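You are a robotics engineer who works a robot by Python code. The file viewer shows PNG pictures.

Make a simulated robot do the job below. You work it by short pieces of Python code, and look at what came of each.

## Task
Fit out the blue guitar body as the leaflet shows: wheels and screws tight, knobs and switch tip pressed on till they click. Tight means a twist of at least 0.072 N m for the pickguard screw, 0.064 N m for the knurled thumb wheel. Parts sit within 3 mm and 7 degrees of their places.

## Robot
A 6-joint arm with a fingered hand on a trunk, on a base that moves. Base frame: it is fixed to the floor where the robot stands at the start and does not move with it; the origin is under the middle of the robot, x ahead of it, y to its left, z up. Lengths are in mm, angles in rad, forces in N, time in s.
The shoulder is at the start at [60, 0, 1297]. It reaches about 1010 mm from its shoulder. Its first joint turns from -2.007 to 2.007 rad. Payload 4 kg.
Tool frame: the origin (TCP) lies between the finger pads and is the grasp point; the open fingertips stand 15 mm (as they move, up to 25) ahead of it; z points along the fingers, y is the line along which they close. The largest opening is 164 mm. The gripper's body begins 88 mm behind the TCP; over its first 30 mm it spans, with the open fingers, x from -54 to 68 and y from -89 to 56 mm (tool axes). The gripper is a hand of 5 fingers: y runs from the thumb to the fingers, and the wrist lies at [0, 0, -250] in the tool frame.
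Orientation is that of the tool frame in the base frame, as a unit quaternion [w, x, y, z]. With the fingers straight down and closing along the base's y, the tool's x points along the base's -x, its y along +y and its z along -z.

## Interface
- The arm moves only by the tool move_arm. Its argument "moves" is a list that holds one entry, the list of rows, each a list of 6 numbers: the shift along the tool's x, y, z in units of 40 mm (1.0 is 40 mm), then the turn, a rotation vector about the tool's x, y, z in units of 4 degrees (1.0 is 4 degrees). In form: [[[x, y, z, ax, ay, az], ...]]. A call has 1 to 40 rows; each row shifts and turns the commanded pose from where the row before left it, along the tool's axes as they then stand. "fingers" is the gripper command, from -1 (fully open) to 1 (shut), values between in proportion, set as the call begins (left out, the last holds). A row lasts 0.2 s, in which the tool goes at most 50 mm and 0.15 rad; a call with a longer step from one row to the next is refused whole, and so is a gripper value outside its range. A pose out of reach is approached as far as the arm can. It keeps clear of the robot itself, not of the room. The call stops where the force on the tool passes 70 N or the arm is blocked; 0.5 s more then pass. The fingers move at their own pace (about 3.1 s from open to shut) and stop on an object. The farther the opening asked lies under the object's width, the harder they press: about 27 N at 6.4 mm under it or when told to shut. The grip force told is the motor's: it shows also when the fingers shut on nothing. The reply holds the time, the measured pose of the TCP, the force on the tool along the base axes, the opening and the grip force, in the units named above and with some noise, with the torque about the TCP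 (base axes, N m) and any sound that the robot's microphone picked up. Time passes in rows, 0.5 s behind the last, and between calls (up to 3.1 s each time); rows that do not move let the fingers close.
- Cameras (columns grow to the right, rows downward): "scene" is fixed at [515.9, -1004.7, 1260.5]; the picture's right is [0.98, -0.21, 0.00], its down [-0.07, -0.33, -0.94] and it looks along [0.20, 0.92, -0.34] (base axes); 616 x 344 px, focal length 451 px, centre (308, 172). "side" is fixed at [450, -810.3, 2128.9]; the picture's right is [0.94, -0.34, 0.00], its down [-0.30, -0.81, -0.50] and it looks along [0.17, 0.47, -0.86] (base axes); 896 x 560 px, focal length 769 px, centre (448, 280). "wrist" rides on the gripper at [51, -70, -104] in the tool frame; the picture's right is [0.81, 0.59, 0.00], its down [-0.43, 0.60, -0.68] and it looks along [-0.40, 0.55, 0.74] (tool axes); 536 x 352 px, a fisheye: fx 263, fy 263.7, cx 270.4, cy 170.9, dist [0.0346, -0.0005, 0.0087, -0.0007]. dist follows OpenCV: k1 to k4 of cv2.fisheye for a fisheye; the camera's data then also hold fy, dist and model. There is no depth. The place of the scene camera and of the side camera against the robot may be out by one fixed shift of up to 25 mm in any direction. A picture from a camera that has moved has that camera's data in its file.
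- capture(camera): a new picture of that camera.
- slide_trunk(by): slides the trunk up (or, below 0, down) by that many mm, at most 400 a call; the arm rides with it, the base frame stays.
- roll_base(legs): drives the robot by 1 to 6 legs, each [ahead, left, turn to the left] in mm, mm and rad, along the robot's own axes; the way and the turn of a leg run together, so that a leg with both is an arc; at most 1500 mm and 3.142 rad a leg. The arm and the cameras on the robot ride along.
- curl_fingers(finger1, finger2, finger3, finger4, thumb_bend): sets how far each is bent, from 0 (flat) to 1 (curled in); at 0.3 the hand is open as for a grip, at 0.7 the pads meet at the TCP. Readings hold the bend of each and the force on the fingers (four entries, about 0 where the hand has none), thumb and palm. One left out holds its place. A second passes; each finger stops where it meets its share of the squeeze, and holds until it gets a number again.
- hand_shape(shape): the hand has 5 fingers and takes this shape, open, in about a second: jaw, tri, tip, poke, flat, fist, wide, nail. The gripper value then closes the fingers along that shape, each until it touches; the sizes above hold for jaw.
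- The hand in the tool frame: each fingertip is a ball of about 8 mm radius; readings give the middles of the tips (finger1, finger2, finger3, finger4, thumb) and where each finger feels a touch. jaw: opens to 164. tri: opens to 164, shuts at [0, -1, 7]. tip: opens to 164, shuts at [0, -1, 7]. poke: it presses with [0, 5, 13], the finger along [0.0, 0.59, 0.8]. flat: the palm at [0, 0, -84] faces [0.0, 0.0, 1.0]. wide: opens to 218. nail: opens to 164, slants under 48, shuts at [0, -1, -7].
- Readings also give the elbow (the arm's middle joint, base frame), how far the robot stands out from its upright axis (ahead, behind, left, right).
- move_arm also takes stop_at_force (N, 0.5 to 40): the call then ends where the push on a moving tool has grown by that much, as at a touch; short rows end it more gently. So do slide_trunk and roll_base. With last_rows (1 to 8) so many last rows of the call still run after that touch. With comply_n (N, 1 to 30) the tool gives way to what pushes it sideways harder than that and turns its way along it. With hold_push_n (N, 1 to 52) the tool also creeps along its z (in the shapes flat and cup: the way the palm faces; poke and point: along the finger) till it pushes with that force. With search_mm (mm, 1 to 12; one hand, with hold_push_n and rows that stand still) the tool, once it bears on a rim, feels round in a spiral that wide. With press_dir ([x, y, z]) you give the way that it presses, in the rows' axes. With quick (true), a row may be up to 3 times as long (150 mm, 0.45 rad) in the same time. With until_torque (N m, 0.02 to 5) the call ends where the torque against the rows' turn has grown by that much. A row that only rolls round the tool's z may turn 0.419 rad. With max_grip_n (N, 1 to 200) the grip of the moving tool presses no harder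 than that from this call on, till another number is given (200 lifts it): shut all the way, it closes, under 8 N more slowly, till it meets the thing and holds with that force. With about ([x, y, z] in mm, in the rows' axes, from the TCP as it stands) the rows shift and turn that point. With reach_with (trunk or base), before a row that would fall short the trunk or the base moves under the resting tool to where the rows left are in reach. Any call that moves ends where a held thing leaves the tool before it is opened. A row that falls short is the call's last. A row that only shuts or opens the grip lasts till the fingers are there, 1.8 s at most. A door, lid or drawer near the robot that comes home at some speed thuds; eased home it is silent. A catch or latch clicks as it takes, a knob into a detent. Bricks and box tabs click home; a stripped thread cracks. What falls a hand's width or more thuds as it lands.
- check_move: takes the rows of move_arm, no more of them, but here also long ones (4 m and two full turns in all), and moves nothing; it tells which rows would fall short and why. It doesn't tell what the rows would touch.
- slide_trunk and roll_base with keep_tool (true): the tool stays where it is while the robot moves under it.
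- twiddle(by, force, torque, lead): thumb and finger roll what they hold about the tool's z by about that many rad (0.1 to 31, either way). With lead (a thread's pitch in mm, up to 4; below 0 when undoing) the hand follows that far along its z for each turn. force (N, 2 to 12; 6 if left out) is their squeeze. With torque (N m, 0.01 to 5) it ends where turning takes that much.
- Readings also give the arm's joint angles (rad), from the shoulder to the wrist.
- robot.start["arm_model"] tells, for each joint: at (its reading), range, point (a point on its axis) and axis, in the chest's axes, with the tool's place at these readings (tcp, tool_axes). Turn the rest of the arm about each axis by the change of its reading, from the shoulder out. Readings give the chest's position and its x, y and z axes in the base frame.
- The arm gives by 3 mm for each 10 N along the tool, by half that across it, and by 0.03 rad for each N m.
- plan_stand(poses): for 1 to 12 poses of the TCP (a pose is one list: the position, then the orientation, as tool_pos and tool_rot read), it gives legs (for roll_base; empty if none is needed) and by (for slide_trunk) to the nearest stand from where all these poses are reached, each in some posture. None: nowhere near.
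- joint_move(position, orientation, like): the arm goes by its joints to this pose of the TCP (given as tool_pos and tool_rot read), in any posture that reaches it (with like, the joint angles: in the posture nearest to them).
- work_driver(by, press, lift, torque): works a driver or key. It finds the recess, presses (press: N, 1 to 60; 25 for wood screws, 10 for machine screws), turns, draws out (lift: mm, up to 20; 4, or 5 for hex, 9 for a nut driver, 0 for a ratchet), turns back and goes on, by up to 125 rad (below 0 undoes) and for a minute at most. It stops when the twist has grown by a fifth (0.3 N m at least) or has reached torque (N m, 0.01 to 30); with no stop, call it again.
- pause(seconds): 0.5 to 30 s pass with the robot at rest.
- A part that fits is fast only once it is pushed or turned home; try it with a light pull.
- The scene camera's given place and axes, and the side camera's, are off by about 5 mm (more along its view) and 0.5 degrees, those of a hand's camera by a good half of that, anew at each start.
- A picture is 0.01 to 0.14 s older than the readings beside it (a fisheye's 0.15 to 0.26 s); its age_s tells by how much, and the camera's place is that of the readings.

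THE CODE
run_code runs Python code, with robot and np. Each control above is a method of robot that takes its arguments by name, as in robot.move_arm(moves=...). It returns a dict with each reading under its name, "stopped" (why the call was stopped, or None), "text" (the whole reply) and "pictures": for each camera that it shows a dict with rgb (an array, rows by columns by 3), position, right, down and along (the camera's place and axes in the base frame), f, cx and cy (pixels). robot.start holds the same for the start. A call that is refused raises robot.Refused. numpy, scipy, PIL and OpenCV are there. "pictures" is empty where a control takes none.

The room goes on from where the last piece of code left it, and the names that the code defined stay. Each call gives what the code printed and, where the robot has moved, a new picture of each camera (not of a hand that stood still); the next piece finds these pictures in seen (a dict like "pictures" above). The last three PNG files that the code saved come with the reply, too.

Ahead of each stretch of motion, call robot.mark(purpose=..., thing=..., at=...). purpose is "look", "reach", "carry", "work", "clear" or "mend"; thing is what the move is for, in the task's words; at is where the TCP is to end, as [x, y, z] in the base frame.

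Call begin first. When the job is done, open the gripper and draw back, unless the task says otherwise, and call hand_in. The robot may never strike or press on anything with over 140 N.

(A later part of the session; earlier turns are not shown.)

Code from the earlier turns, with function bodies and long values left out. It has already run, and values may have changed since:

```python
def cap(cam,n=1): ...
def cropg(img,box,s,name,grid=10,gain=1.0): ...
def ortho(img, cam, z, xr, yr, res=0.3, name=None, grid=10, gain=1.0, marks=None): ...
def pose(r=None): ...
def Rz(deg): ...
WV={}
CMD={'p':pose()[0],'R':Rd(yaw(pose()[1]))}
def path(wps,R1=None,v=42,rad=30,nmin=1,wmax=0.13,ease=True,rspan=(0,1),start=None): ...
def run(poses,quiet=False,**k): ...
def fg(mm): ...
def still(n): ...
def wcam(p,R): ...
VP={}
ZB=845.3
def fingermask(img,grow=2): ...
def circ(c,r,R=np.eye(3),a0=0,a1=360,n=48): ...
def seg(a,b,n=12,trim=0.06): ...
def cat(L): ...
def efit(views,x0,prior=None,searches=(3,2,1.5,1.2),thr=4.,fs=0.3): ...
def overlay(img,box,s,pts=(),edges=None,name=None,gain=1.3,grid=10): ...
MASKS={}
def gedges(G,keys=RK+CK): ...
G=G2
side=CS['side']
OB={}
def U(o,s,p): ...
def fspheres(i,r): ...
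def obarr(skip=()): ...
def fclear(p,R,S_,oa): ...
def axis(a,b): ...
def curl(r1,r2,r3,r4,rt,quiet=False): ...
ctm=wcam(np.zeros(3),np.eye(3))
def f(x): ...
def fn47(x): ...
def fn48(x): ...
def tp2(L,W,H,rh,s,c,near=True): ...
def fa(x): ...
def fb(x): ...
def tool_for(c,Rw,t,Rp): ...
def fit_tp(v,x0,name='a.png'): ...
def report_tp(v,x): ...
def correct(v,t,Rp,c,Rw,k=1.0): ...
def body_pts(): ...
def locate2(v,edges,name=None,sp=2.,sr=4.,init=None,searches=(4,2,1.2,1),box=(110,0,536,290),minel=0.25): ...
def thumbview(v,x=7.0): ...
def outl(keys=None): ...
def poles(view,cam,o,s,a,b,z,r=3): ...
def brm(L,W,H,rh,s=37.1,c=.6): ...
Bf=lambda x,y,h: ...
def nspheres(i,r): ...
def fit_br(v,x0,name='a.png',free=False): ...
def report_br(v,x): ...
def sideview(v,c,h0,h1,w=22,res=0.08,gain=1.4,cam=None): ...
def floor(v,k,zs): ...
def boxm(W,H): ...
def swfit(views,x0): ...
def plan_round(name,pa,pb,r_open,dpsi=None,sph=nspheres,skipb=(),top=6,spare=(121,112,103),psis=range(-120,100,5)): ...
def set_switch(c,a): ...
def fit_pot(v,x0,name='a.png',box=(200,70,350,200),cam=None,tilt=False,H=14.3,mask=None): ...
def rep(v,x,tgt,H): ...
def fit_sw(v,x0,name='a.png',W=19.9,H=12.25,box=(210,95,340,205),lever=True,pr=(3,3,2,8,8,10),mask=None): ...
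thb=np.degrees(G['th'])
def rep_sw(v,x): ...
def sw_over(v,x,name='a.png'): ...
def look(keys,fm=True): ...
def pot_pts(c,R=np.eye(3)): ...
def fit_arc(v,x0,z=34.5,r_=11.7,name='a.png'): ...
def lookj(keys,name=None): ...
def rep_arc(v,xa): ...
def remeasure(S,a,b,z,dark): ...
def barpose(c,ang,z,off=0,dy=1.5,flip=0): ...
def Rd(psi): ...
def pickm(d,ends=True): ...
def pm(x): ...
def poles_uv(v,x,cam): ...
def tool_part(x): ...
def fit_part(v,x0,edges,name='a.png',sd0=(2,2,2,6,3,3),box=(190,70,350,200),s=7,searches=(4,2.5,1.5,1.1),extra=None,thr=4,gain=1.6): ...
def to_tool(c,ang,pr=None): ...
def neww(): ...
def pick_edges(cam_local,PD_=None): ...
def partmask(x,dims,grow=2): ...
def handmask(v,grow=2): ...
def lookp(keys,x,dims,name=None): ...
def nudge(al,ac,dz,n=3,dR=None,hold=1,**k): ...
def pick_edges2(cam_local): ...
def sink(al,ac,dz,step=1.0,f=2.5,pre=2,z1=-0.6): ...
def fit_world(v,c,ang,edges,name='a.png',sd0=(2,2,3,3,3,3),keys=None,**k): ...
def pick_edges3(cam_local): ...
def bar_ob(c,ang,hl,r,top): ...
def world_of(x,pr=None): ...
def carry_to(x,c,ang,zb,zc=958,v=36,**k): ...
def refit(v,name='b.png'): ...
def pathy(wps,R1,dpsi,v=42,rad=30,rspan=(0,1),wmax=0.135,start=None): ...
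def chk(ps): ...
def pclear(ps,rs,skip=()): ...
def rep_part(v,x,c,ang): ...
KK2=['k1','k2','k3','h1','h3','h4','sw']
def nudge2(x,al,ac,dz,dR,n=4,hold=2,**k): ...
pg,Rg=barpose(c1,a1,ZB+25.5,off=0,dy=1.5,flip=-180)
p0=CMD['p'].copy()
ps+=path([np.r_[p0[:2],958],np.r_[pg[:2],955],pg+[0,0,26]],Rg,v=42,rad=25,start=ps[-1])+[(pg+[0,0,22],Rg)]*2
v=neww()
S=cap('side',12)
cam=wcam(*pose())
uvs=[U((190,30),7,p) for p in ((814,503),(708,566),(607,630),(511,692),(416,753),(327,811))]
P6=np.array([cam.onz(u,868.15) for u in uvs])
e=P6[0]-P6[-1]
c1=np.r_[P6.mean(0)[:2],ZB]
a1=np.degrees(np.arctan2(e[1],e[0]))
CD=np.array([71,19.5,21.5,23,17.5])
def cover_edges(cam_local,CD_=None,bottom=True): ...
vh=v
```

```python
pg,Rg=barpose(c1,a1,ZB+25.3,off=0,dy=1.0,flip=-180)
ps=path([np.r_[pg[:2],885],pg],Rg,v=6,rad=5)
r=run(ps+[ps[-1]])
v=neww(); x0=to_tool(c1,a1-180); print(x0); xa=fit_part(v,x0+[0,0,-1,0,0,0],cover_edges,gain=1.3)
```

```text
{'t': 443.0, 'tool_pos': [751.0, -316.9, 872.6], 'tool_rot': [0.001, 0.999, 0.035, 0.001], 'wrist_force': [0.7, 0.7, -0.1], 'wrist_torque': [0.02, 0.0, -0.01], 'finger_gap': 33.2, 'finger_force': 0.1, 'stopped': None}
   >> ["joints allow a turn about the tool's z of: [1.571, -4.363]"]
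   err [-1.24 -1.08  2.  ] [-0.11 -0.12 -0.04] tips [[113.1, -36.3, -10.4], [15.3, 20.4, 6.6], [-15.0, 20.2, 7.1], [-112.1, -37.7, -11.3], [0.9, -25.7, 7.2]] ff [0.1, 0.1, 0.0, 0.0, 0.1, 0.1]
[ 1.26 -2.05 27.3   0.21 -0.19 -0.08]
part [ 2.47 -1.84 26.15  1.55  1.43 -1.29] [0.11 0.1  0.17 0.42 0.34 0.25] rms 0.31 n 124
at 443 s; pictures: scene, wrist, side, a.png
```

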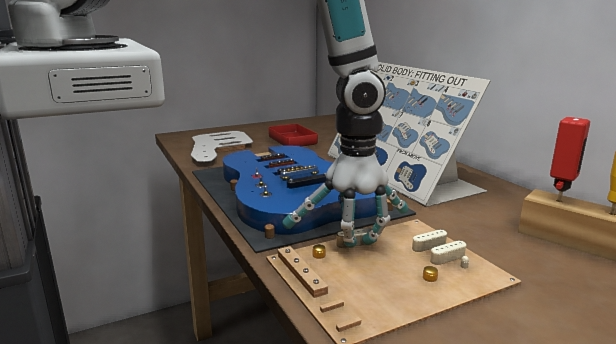

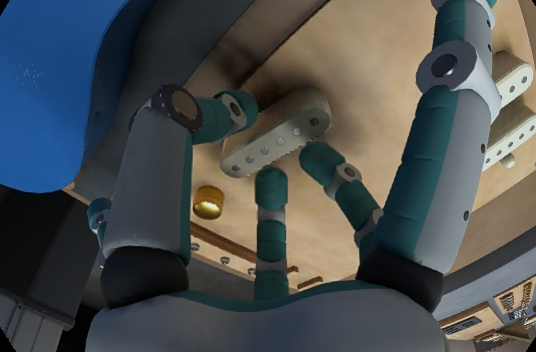

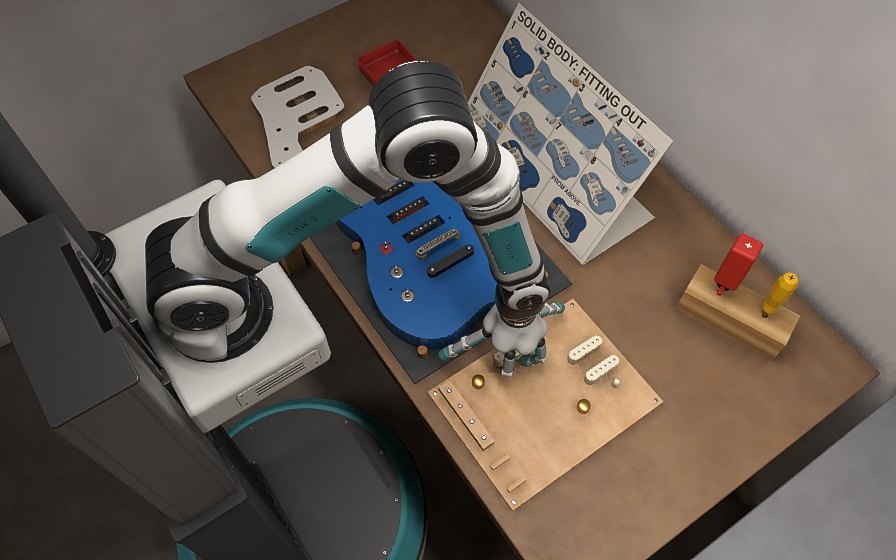

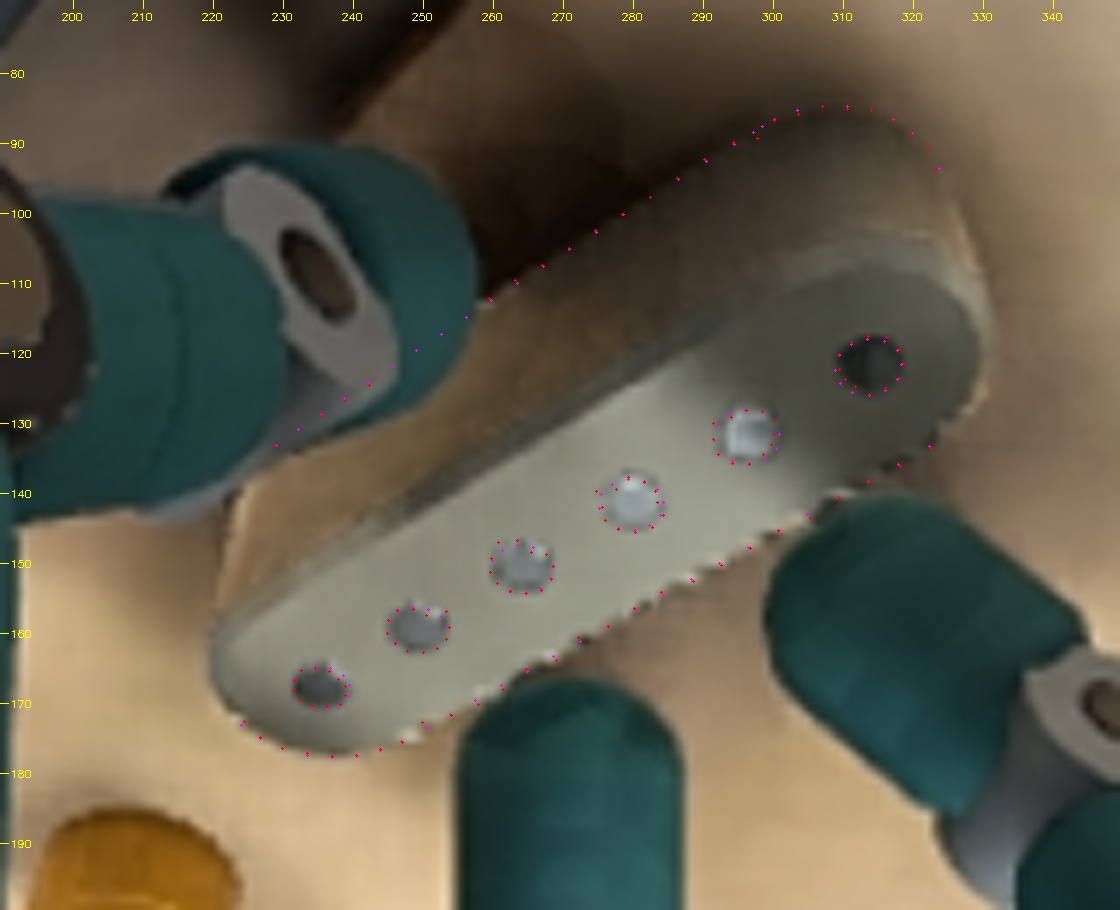

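```python
pg=CMD['p']+CMD['R']@[1.0,0,1.0]; vg0=v
r=run([(pg,CMD['R'])]*6,fingers=1,max_grip_n=6)
r=curl(0,None,None,0,None)
v=neww(); xg=fit_part(v,[0.8,-0.7,24.3,1,1,-1],cover_edges,gain=1.3)
vs=[vh,vg0,v]; X0=[fit_part(vv,x_,cover_edges,name=None) for vv,x_ in zip(vs,([.9,-2.66,47.6,1.6,.3,-1.4],xa,xg))]
views=[]
for j,vv in enumerate(vs):
    def fn(x,j=j):
        t,Rp=tool_part(x[5+6*j:11+6*j]); E=cover_edges(Rp.T@(ctm.c-t),x[:5]); return ctm,E[0]@Rp.T+t,E[1]@Rp.T
    views.append((np.clip(WV[vv]['f32']*1.5,0,300),fingermask(WV[vv]['f32'])|handmask(vv,0)&False,fn))
x0=np.r_[CD,np.concatenate(X0)]; xm=x0.copy()
for j in (0,1): xm[8+6*j:10+6*j]=to_tool(c1,a1-180,WV[vs[j]]['pose'])[3:5]
x,sd,D,rms=efit(views,x0,prior=lambda x:(x-xm)/np.r_[2,2,2,2,1,[2,2,2,.5,.5,3]*2,2,2,2,3,3,3],searches=(2,1.2,1),thr=4)
print(x[:5],sd[:5],x[5:].reshape(3,6),rms)
overlay(WV[v]['f32'],(190,70,350,200),7,[ctm.proj(views[2][2](x)[1])],D[2],name='b.png',gain=1.5);
```

```text
{'t': 444.7, 'tool_pos': [751.5, -315.8, 869.7], 'tool_rot': [0.001, 0.999, 0.035, 0.001], 'wrist_force': [0.8, -0.6, 0.4], 'wrist_torque': [0.01, 0.01, -0.01], 'finger_gap': 18.8, 'finger_force': 6.0, 'stopped': None}
   >> ['mean force: [0.04, 0.01, 0.17]', 'touch: [-, [9.7, 6.6, 6.6], [-8.2, 6.7, 6.8], -, [-0.2, -13.3, 6.9]]', "joints allow a turn about the tool's z of: [1.571, -4.363]"]
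   err [-1.74 -0.05  0.1 ] [-0.11 -0.12 -0.04] tips [[100.0, -31.9, 0.2], [10.6, 14.2, 7.0], [-9.5, 13.8, 6.9], [-99.7, -33.2, 0.2], [-0.2, -17.7, 7.2]] ff [0.0, 3.2, 3.2, 0.1, 6.5, 0.0]
{'t': 445.6, 'tool_pos': [751.5, -315.8, 869.8], 'tool_rot': [0.001, 0.999, 0.035, 0.001], 'wrist_force': [0.6, 1.0, 0.0], 'wrist_torque': [0.03, -0.01, 0.0], 'finger_gap': 87.6, 'finger_force': 6.4, 'stopped': None}
   >> ['mean force: [-0.03, -0.23, 0.1]', 'touch: [-, [10.5, 7.3, 5.9], [-10.5, 7.0, 7.2], -, [0.8, -13.6, 5.6]]']
   r [106.42  16.98  16.54 108.57  19.2 ] z [-1.   5.4  6.9 -1.8  7.1] ff [0.0, 3.3, 3.3, 0.0, 6.5, 0.1] [0.16, 0.66, 0.66, 0.15, 0.65]
part [ 2.16 -2.62 23.17  0.96  2.82  0.27] [0.13 0.11 0.19 0.45 0.35 0.27] rms 0.29 n 107
part [ 0.88 -2.62 47.63  1.52  0.28 -1.44] [0.12 0.11 0.21 0.44 0.39 0.27] rms 0.33 n 123
part [ 2.43 -1.83 26.2   1.64  1.35 -1.26] [0.11 0.1  0.17 0.42 0.34 0.25] rms 0.31 n 124
part [ 2.2  -2.65 23.11  0.96  2.93  0.21] [0.13 0.11 0.19 0.45 0.36 0.27] rms 0.29 n 107
[71.18 20.49 20.46 22.51 17.5 ] [0.3  0.28 0.51 0.36 1.  ] [[ 0.63 -2.17 47.53  0.23 -0.42 -1.24]
 [ 2.35 -1.6  25.64  0.32  0.4  -0.8 ]
 [ 1.98 -2.27 22.79 -0.29  2.26  0.54]] 0.30780193187279914
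at 446 s; pictures: scene, wrist, side, a.png, b.png
```

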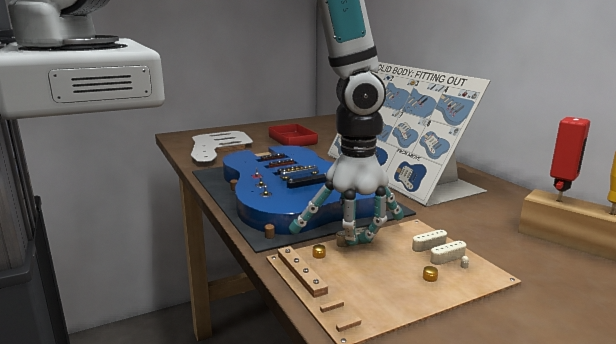

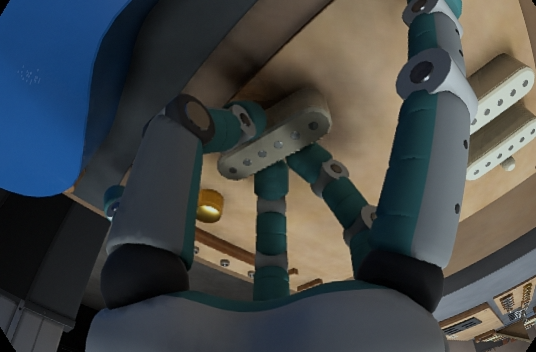

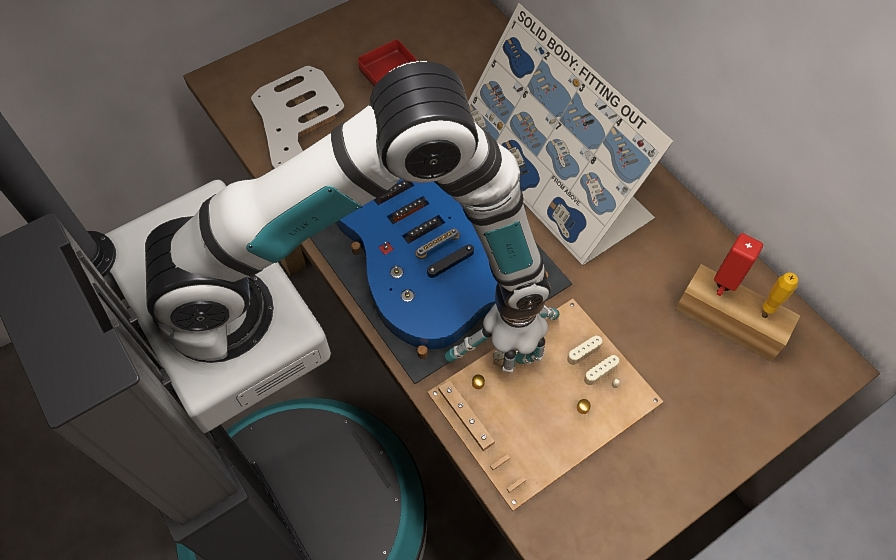

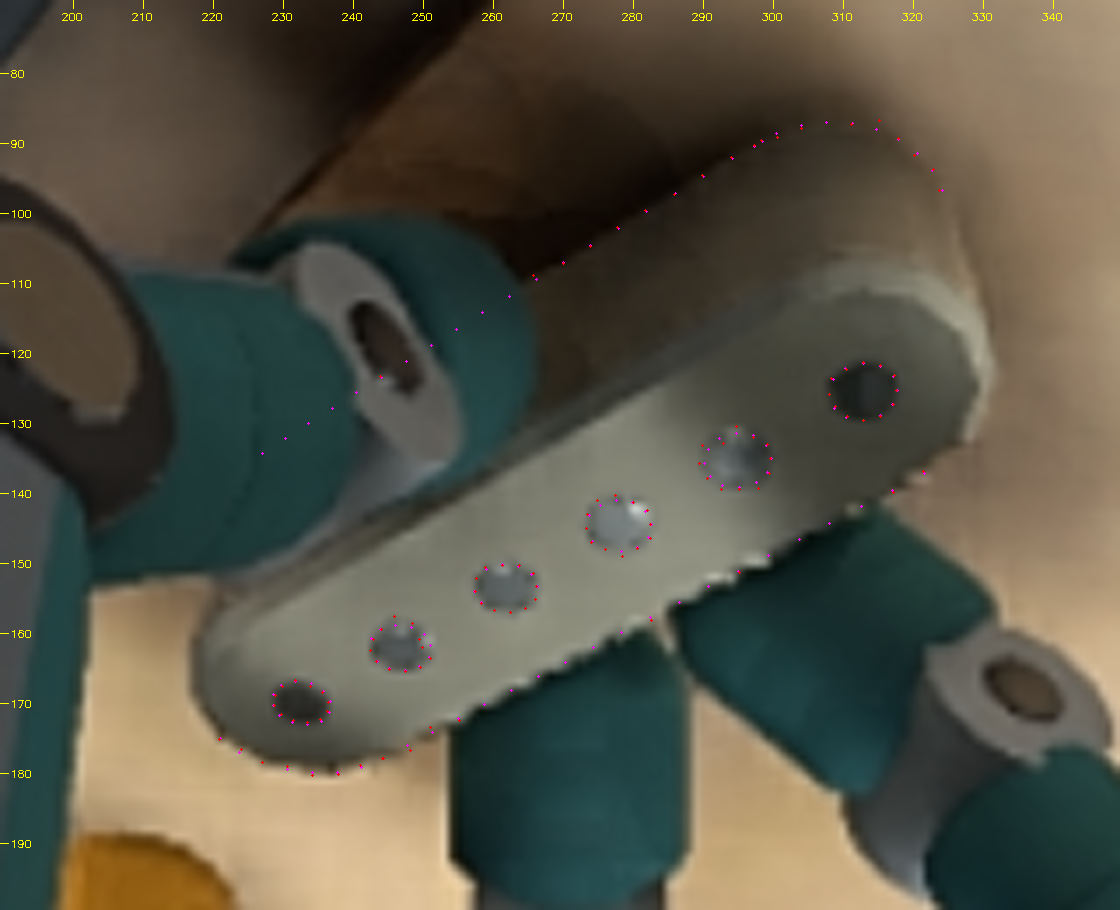

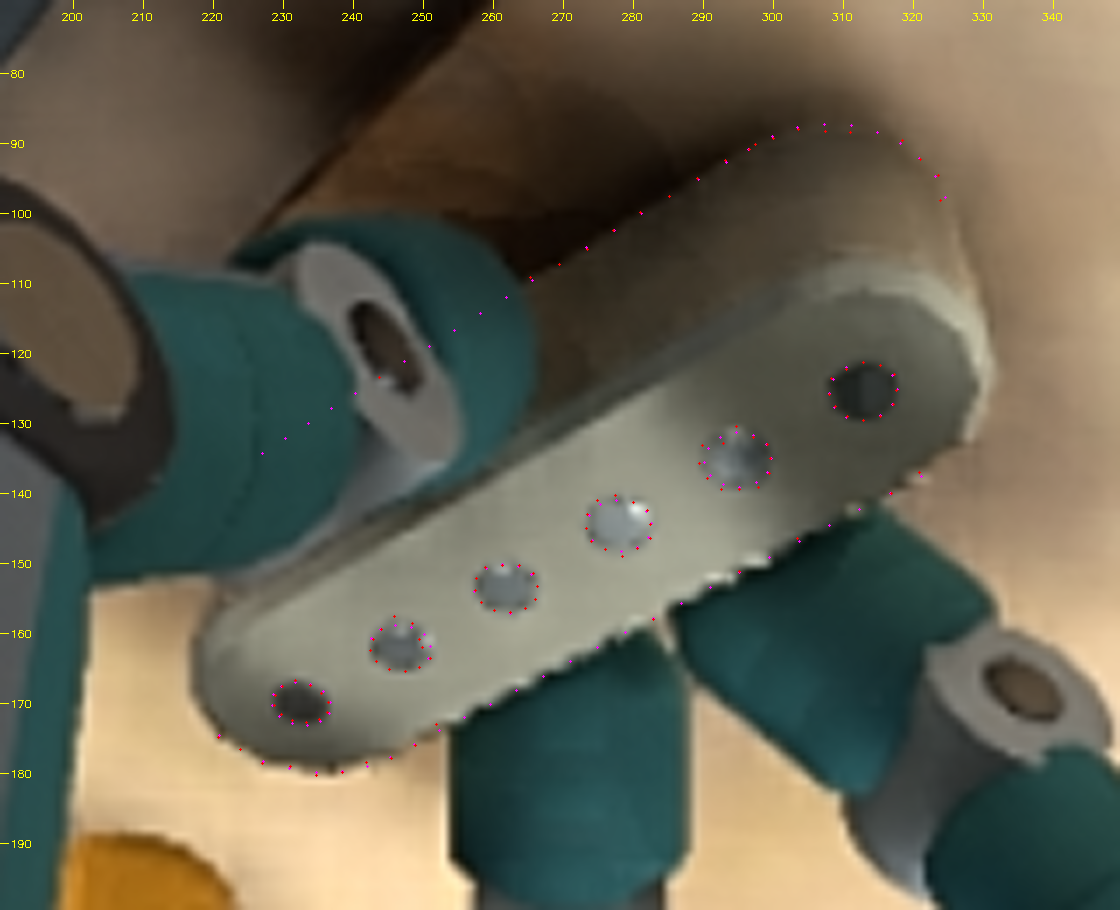

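```python
CD=np.array([71.2,20.5,20.5,22.5,17.5]); xg=x[17:23].copy(); CDIM=[(71,20.5,0,22.5)]
ZP=G['z']+9
robot.mark(purpose="carry",thing="pickup cover (1)",at=[*G['k3'][:2],910])
r=carry_to(xg,G['k3'],thb-180,ZP+5,zc=960,v=36)
v=lookp(KK2,xg,CDIM,name='a.png'); xp=fit_part(v,xg,cover_edges,sd0=(.5,.5,.3,2,2,2),searches=(2.5,1.5,1.1),name='b.png',gain=1.3); rep_part(v,xp,G['k3'],thb)
```

```text
{'t': 449.8, 'tool_pos': [686.8, -32.4, 926.6], 'tool_rot': [0.002, 0.992, 0.126, -0.01], 'wrist_force': [-0.1, 0.4, -0.1], 'wrist_torque': [0.01, -0.01, -0.03], 'finger_gap': 98.5, 'finger_force': 5.8, 'stopped': None}
   >> ['touch: [-, [9.3, 7.2, 6.1], [-9.1, 6.2, 6.8], -, [-0.9, -13.2, 6.5]]', "joints allow a turn about the tool's z of: [1.047, -4.887]"]
   err [ 0.11  0.09 -0.33] [-0.21 -0.19 -0.25] tips [[111.2, -35.9, -10.0], [9.6, 14.0, 5.4], [-10.1, 13.1, 6.9], [-110.8, -36.4, -11.1], [0.4, -19.2, 7.1]] ff [0.0, 3.3, 3.2, 0.1, 6.5, 0.0]
locate w127 [-0.84  0.29  0.28  2.18  1.82 -3.96] [0.07 0.05 0.12 0.88 1.37 0.62] rms 0.32 n 129
part [ 1.88 -2.05 22.97 -1.16  1.83 -0.36] [0.1  0.09 0.15 0.46 0.36 0.28] rms 0.34 n 105
offset along/across/up [-0.67  0.27 13.76] roll/pitch/yaw [-0.6   0.19  0.04] | lag [ 0.13  0.06 -0.33]
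at 450 s; pictures: scene, wrist, side, a.png, b.png
```

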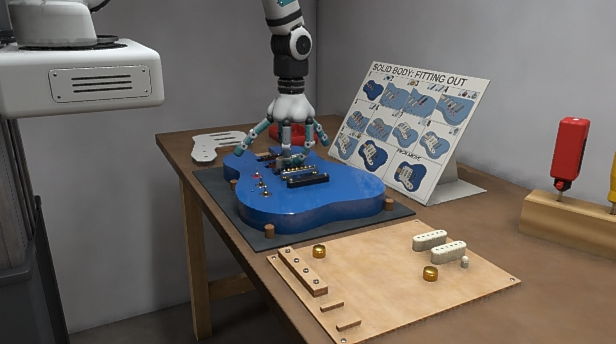

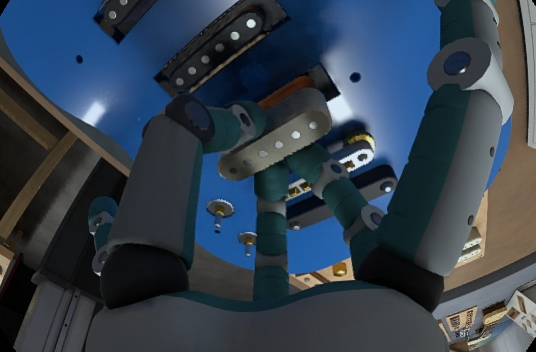

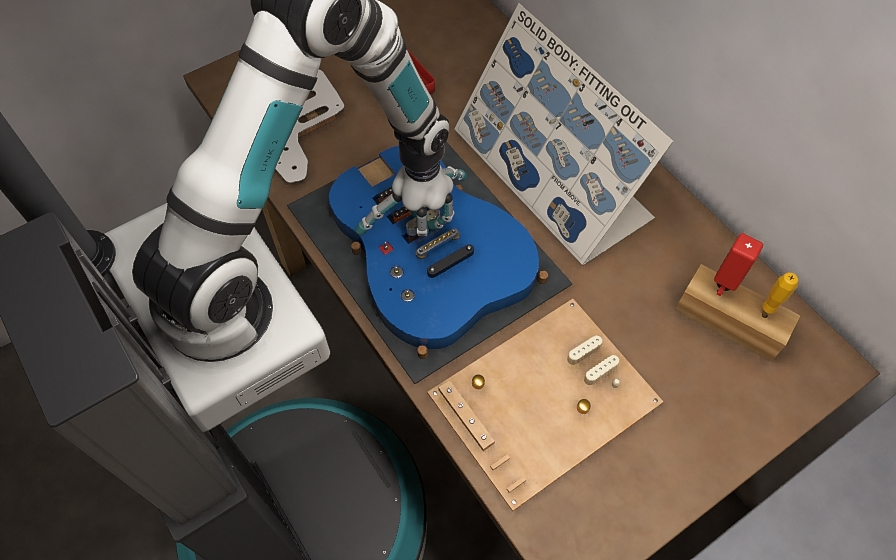

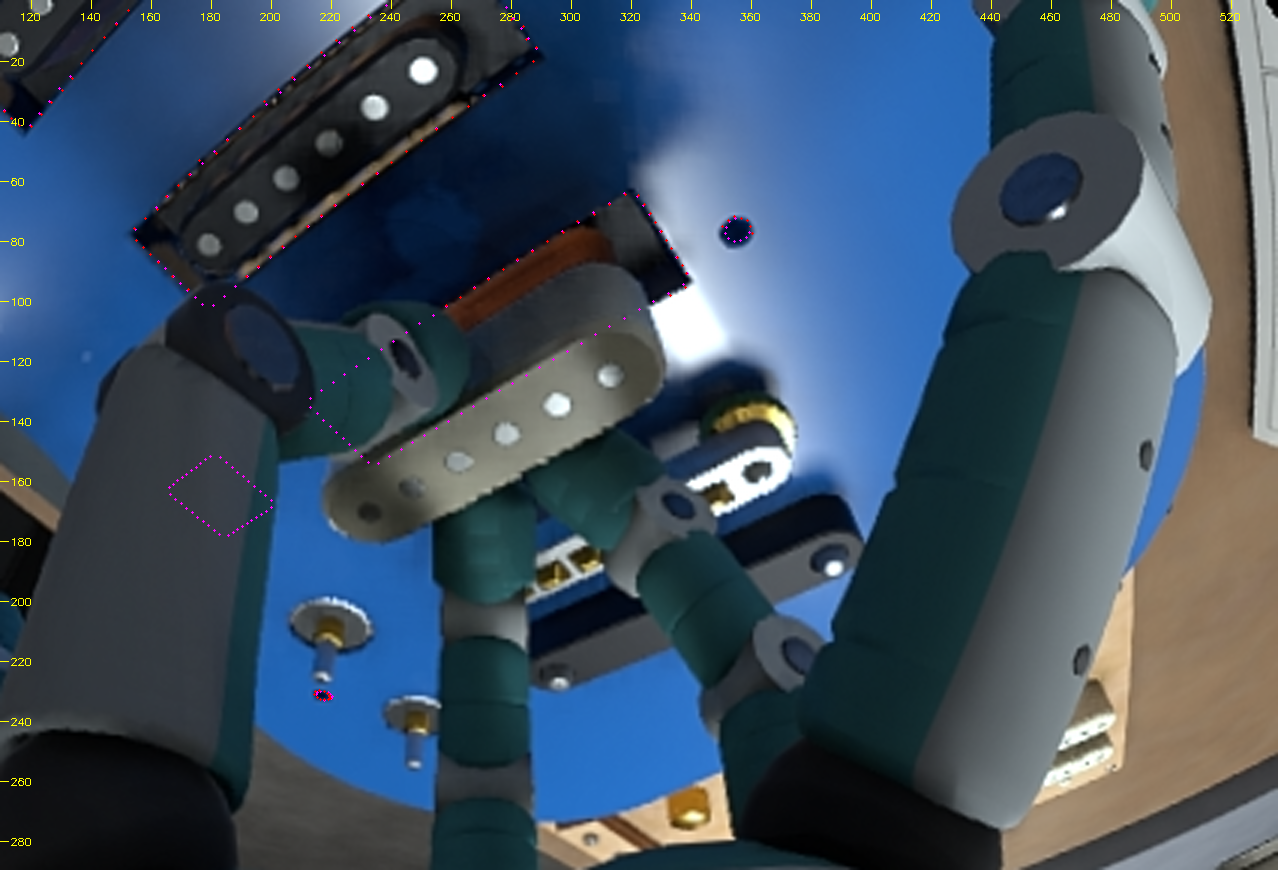

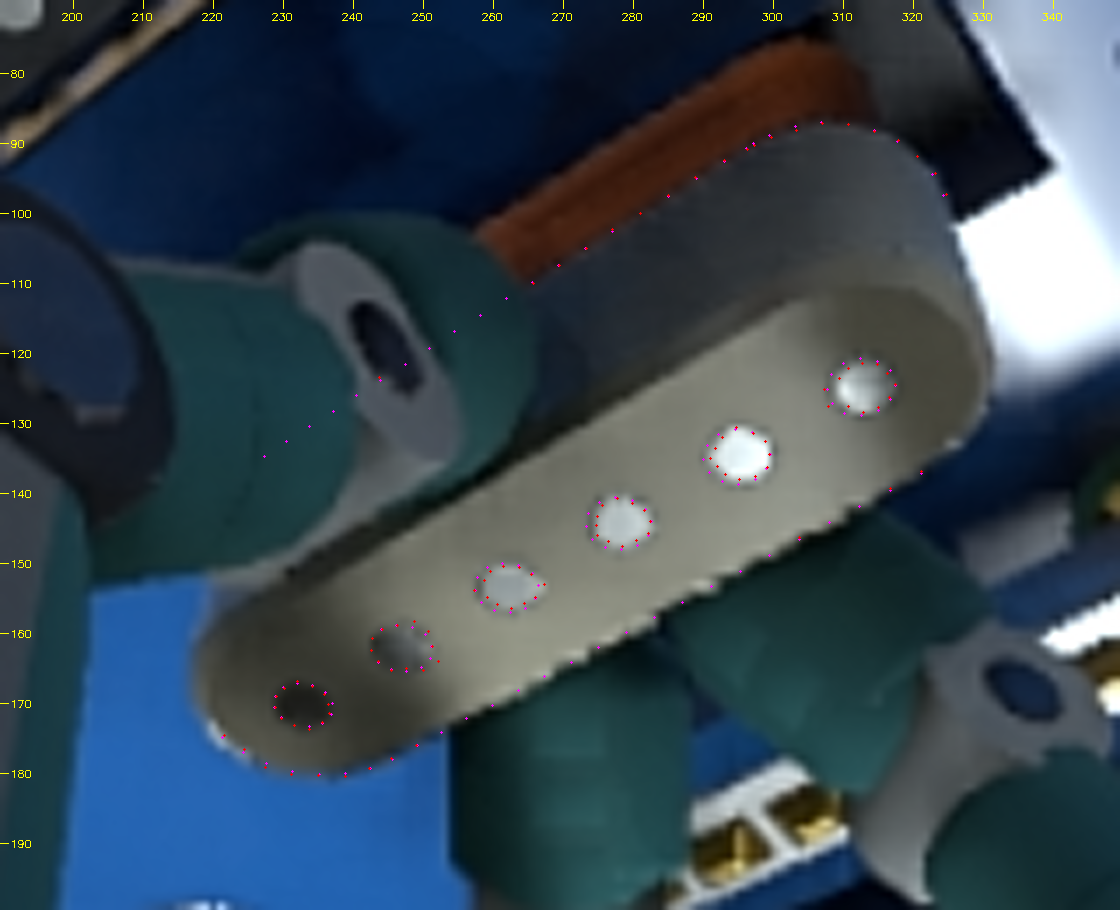

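```python
p0=CMD['p'].copy(); R_=CMD['R']
ps=[(p0+[0,0,-z],R_) for z in (1.5,3,4,5,6,7,8,9.5,11,12.5,14,15.5,17,17.8,17.8)]
r=run(ps,stop_at_force=3)
v=lookp(KK2,xp,CDIM); ce2=lambda c:cover_edges(c,bottom=False)
xp2=fit_part(v,xp,ce2,sd0=(.5,.5,.5,2,4,2),searches=(2.5,1.5,1.1),gain=1.3); rep_part(v,xp2,G['k3'],thb)
```

```text
{'t': 453.0, 'tool_pos': [686.5, -33.6, 909.7], 'tool_rot': [0.001, 0.992, 0.126, -0.009], 'wrist_force': [0.0, 0.1, -0.1], 'wrist_torque': [0.04, -0.02, -0.01], 'finger_gap': 98.5, 'finger_force': 6.6, 'stopped': None}
   >> ['touch: [-, [9.2, 7.6, 6.2], [-8.7, 7.2, 7.2], -, [-0.3, -13.8, 6.2]]', "joints allow a turn about the tool's z of: [1.047, -4.887]"]
   err [-0.19 -1.11  0.57] [-0.09 -0.29 -0.25] tips [[111.2, -35.9, -10.0], [9.0, 12.8, 6.1], [-9.1, 12.3, 7.0], [-110.8, -36.4, -11.1], [0.4, -19.2, 7.1]] ff [0.0, 3.3, 3.1, 0.0, 6.8, 0.0]
locate w128 [-0.4   0.25 -0.02  0.88  0.06 -3.74] [0.06 0.04 0.11 0.8  1.21 0.56] rms 0.30 n 119
part [ 1.4  -2.27 23.39  1.45 -1.51  1.7 ] [0.23 0.25 0.29 0.8  0.58 0.44] rms 0.34 n 86
offset along/across/up [-1.24 -0.74 -3.84] roll/pitch/yaw [ 0.89  1.89 -1.14] | lag [-0.46 -1.03  0.57]
at 453 s; pictures: scene, wrist, side, a.png
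```

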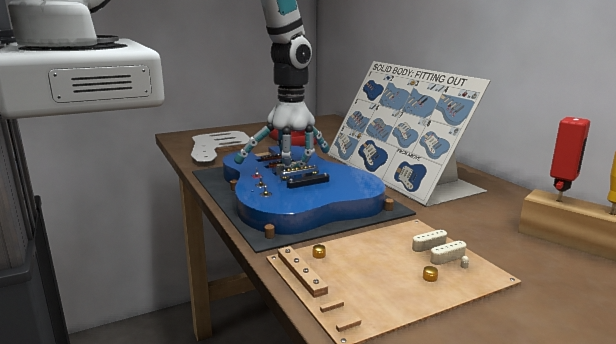

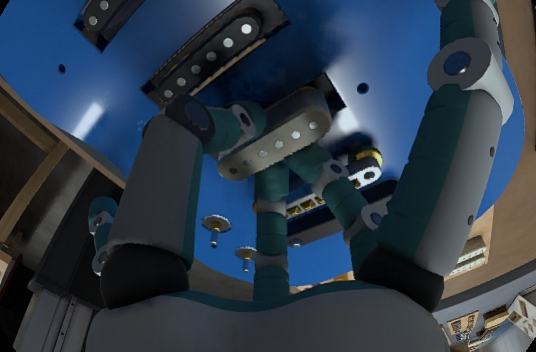

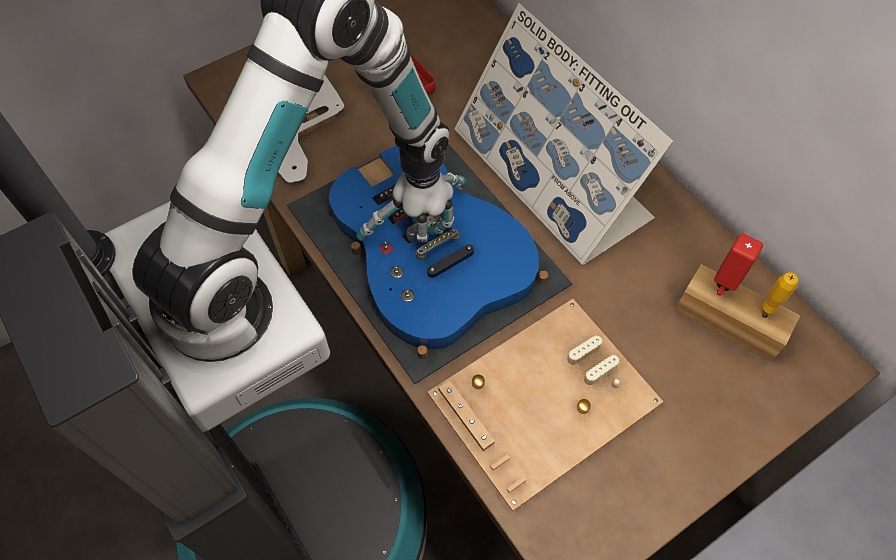

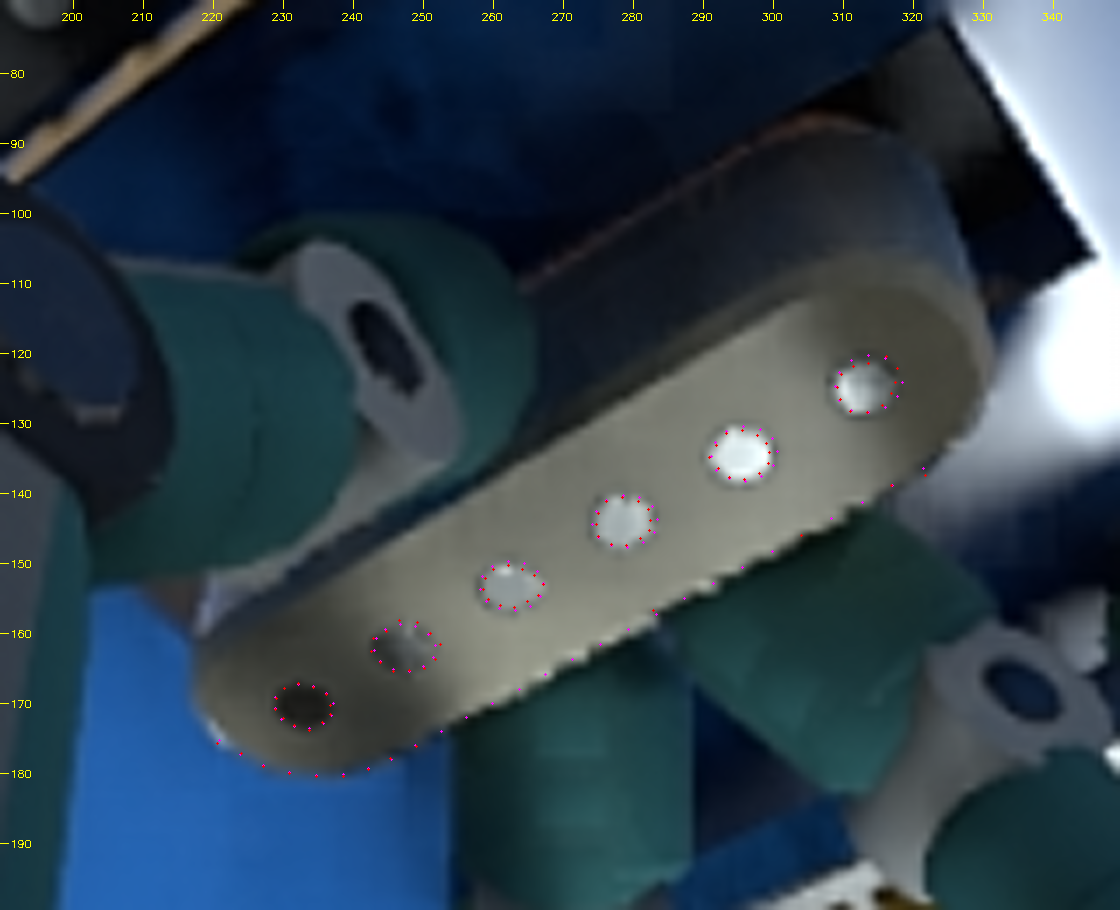

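```python
r=sink(0,0,-1.6,pre=1,z1=-0.8,f=3)
robot.mark(purpose="clear",thing="pickup cover (1)",at=(CMD['p']+[0,0,40]).tolist())
r=run(still(3),fingers=fg(26))
v=neww(); MASKS[v]=fingermask(WV[v]['f32'])|handmask(v)|partmask(xp+[0,0,6,0,0,0],CDIM,4); locate2(v,gedges(G,KK2))
x=fit_part(v,to_tool(np.r_[G['k3'][:2],G['z']-11],thb-180,VP[v]),ce2,sd0=(1,1,3,1,3,3),gain=1.3); rep_part(v,x,G['k3'],thb)
```

```text
{'t': 453.8, 'tool_pos': [686.7, -31.7, 907.1], 'tool_rot': [0.002, 0.992, 0.126, -0.01], 'wrist_force': [0.3, 0.8, 0.1], 'wrist_torque': [0.03, 0.01, 0.0], 'finger_gap': 98.5, 'finger_force': 6.3, 'stopped': None}
   >> ['touch: [-, [10.1, 7.6, 6.0], [-8.7, 7.5, 7.5], -, [0.5, -13.0, 6.1]]', "joints allow a turn about the tool's z of: [1.047, -4.887]"]
   err [ 0.01  0.79 -0.43] [-0.21 -0.19 -0.25] tips [[111.2, -35.9, -10.0], [9.0, 12.8, 6.1], [-9.1, 12.3, 7.0], [-110.8, -36.4, -11.1], [0.4, -19.2, 7.1]] ff [0.0, 3.2, 3.0, 0.0, 6.9, 0.1]
{'t': 455.3, 'tool_pos': [686.7, -31.8, 907.1], 'tool_rot': [0.002, 0.992, 0.125, -0.01], 'wrist_force': [-0.7, 0.7, 0.1], 'wrist_torque': [0.02, -0.01, -0.01], 'finger_gap': 25.4, 'finger_force': 0.0, 'stopped': None}
   >> ['mean force: [0.02, 0.45, 0.09]', "joints allow a turn about the tool's z of: [1.047, -4.887]"]
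   err [ 0.01  0.69 -0.43] [-0.22 -0.19 -0.36] tips [[113.6, -37.3, -11.0], [12.4, 16.1, 6.5], [-12.3, 17.6, 6.9], [-112.8, -37.7, -10.8], [-0.1, -20.8, 6.0]] ff [0.0, 0.2, 0.1, 0.0, 0.1, 0.0]
locate w129 [-1.01 -2.09  0.52  3.03 -0.15 -2.42] [0.05 0.04 0.1  0.86 1.16 0.56] rms 0.30 n 118
part [ 1.82 -2.3  28.64  1.9  -1.16  1.79] [0.36 0.36 0.49 0.66 0.82 0.58] rms 0.36 n 95
offset along/across/up [ -1.49  -1.11 -11.16] roll/pitch/yaw [ 1.16  1.78 -1.23] | lag [ 0.19  0.66 -0.43]
at 455 s; pictures: scene, wrist, side, a.png
```

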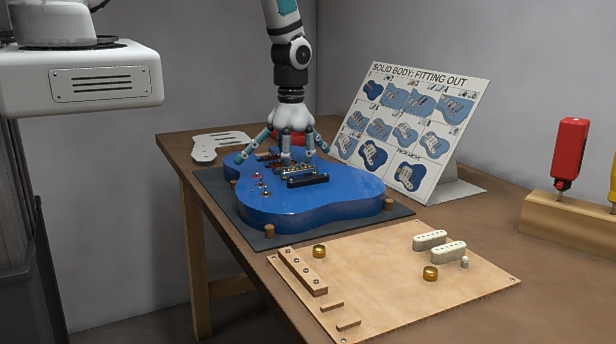

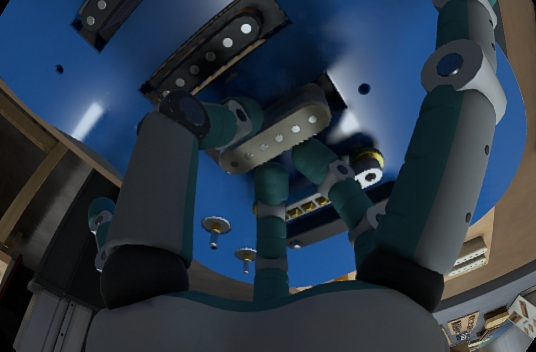

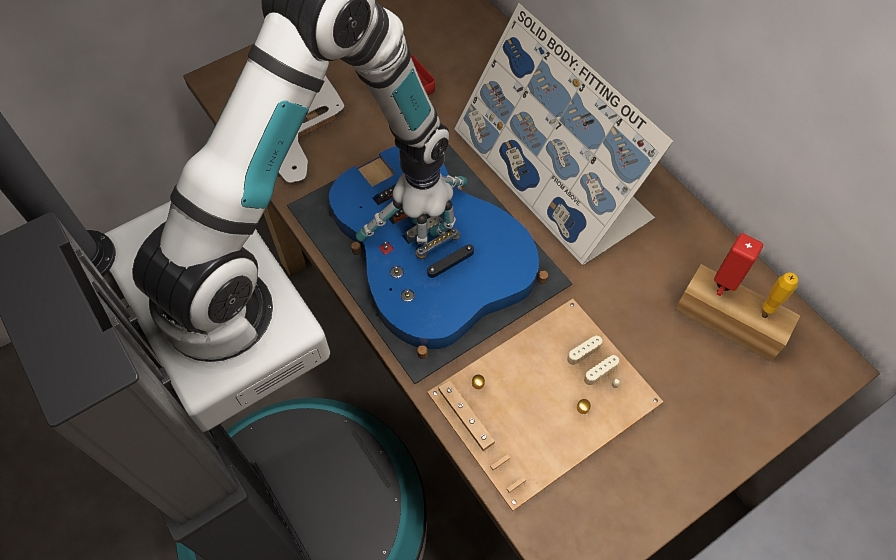

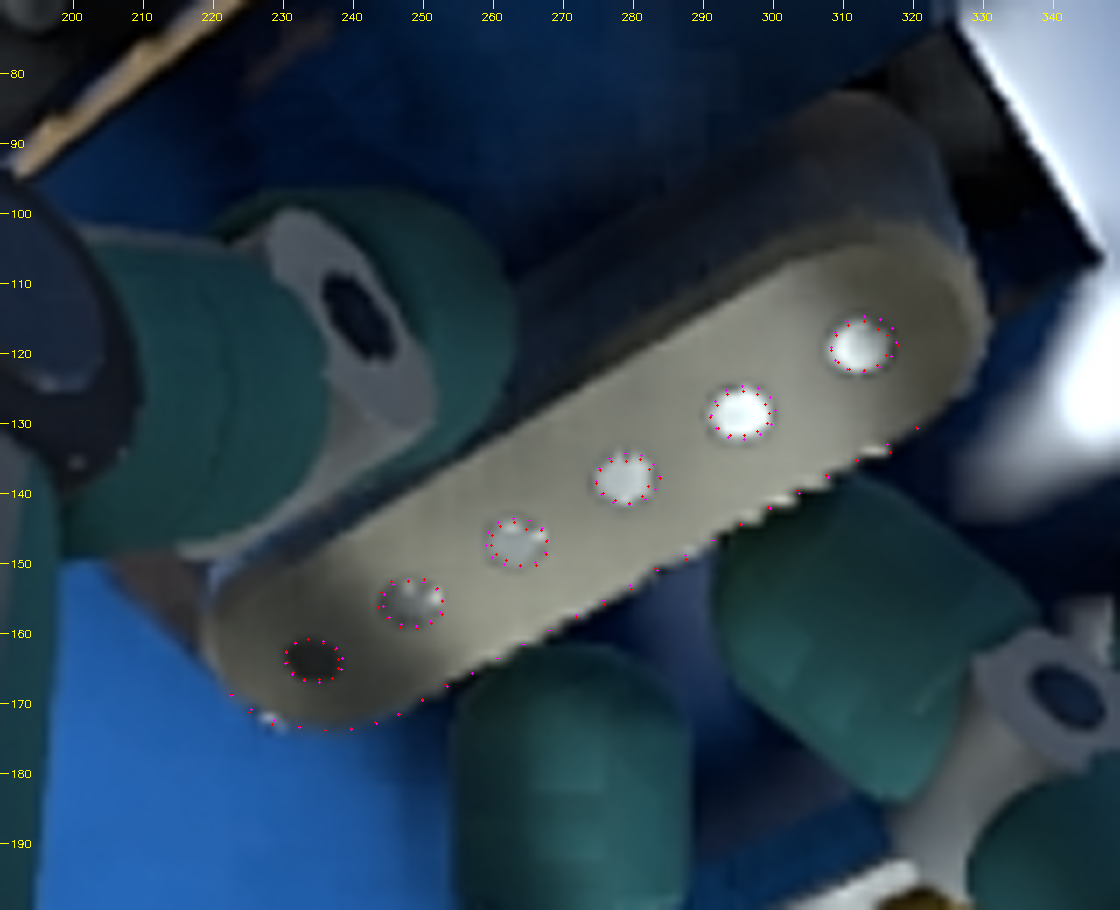

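```python
OB.pop('cover1'); OB['pk3']=bar_ob(G['k3'],thb,25.5,10.3,901.5)
for k in '23':
    c_,a_=axis('c%s1'%k,'c%s2'%k); OB['cover'+k]=bar_ob(c_,a_,25.3,9.2,867.8)+bar_ob(c_,a_,25.3,10.25,866)
c2,a2=axis('c21','c22'); c3,a3=axis('c31','c32')
for nm,c_,a_,skip in (('cover2',c2,a2,()),('cover3',c3,a3,('cover2',))):
  for z in (23.5,25):
    for op in (26,29,32):
      row=[]
      for dy in (0,1,2,3):
        p_,R_=barpose(c_,a_,ZB+z,0,dy,-180); r_=op/2+8
        oa=obarr((nm,)+skip); own=obarr([k for k in OB if k!=nm])
        row.append((dy,min(fclear(p_,R_,fspheres(i,r_),own)[0] for i in (1,2)),fclear(p_,R_,fspheres(4,r_),own)[0],min(fclear(p_,R_,fspheres(i,r_),oa) for i in (1,2,4))))
      print(nm,z,op,row)
```

```text
cover2 23.5 26 [(0, -1.3, 2.8, (5.3, 'cover3')), (1, -0.3, 1.8, (4.5, 'cover3')), (2, 0.7, 0.8, (3.6, 'cover3')), (3, 1.7, -0.2, (2.8, 'cover3'))]
cover2 23.5 29 [(0, -0.0, 4.2, (4.4, 'cover3')), (1, 1.0, 3.3, (3.6, 'cover3')), (2, 2.0, 2.2, (2.7, 'cover3')), (3, 3.0, 1.2, (1.8, 'cover3'))]
cover2 23.5 32 [(0, 1.2, 5.8, (3.5, 'cover3')), (1, 2.2, 4.8, (2.5, 'cover3')), (2, 3.2, 3.8, (1.6, 'cover3')), (3, 4.2, 2.8, (0.7, 'cover3'))]
cover2 25 26 [(0, -1.3, 2.8, (6.1, 'cover3')), (1, -0.3, 1.8, (5.2, 'cover3')), (2, 0.7, 0.8, (4.3, 'cover3')), (3, 1.7, -0.2, (3.4, 'cover3'))]
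cover2 25 29 [(0, -0.0, 4.2, (5.1, 'cover3')), (1, 1.0, 3.3, (4.2, 'cover3')), (2, 2.0, 2.2, (3.3, 'cover3')), (3, 3.0, 1.2, (2.5, 'cover3'))]
cover2 25 32 [(0, 1.2, 5.8, (4.1, 'cover3')), (1, 2.2, 4.8, (3.2, 'cover3')), (2, 3.2, 3.8, (2.4, 'cover3')), (3, 4.2, 2.8, (1.5, 'cover3'))]
cover3 23.5 26 [(0, -1.3, 2.8, (2.9, 'tip')), (1, -0.3, 1.8, (2.2, 'tip')), (2, 0.7, 0.8, (1.4, 'tip')), (3, 1.7, -0.2, (0.7, 'tip'))]
cover3 23.5 29 [(0, -0.0, 4.3, (2.6, 'tip')), (1, 1.0, 3.3, (1.9, 'tip')), (2, 2.0, 2.3, (1.2, 'tip')), (3, 3.0, 1.3, (0.5, 'tip'))]
cover3 23.5 32 [(0, 1.2, 5.8, (2.3, 'tip')), (1, 2.2, 4.8, (1.6, 'tip')), (2, 3.2, 3.8, (1.0, 'tip')), (3, 4.2, 2.8, (0.4, 'tip'))]
cover3 25 26 [(0, -1.3, 2.8, (3.4, 'tip')), (1, -0.3, 1.8, (2.6, 'tip')), (2, 0.7, 0.8, (1.9, 'tip')), (3, 1.7, -0.2, (1.2, 'tip'))]
cover3 25 29 [(0, -0.0, 4.3, (3.0, 'tip')), (1, 1.0, 3.3, (2.3, 'tip')), (2, 2.0, 2.3, (1.6, 'tip')), (3, 3.0, 1.3, (0.9, 'tip'))]
cover3 25 32 [(0, 1.2, 5.8, (2.7, 'tip')), (1, 2.2, 4.8, (2.1, 'tip')), (2, 3.2, 3.8, (1.4, 'tip')), (3, 4.2, 2.8, (0.7, 'tip'))]
at 455 s; pictures: none, as the robot has not moved
```

```python
def reach_bar(pg,Rg,op,hz=18,zc=958,thing=''):
    p0=CMD['p'].copy(); ps=[(p0+[0,0,6],CMD['R']),(p0+[0,0,24],CMD['R'])]
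    ps+=path([np.r_[p0[:2],zc],np.r_[pg[:2],zc-5],pg+[0,0,hz+9]],Rg,v=42,rad=25,start=ps[-1])+[(pg+[0,0,hz+z],Rg) for z in (4,1,0,0)]
    cl=pclear(ps,(119,op/2+8,op/2+8,119,op/2+8)); print(min(cl[1:]))
    robot.mark(purpose="reach",thing=thing,at=pg.tolist())
    run(ps[:1],quiet=True) if False else None
    return run(ps,fingers=fg(op))
pg,Rg=barpose(c2,a2,ZB+25,0,2,-180)
r=reach_bar(pg,Rg,31,thing="pickup cover (2)")
v=neww(); xa=fit_part(v,to_tool(np.r_[c2[:2],ZB],a2-180),cover_edges,box=(190,40,350,170),gain=1.0); print(world_of(xa)[:2])
```

```text
(9.9, 'cover2')
{'t': 460.0, 'tool_pos': [880.8, -355.3, 891.0], 'tool_rot': [0.002, 0.994, 0.113, -0.001], 'wrist_force': [0.6, -0.4, -0.2], 'wrist_torque': [-0.04, -0.01, 0.03], 'finger_gap': 30.5, 'finger_force': 0.0, 'stopped': None}
   >> ["joints allow a turn about the tool's z of: [1.745, -4.189]"]
   err [-0.9  -1.01  2.7 ] [-0.24  0.09 -0.1 ] tips [[112.9, -35.9, -11.1], [14.5, 18.9, 7.2], [-13.5, 19.4, 6.8], [-111.6, -36.7, -9.8], [0.1, -22.9, 7.0]] ff [0.0, 0.1, 0.0, 0.1, 0.1, 0.1]
part [  3.75  -3.85  38.14 -11.15  -5.54  -0.02] [0.13 0.11 0.23 0.49 0.46 0.29] rms 0.37 n 99
(array([ 883.53, -350.87,  852.84]), np.float64(-167.20358611540425))
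at 460 s; pictures: scene, wrist, side, a.png
```

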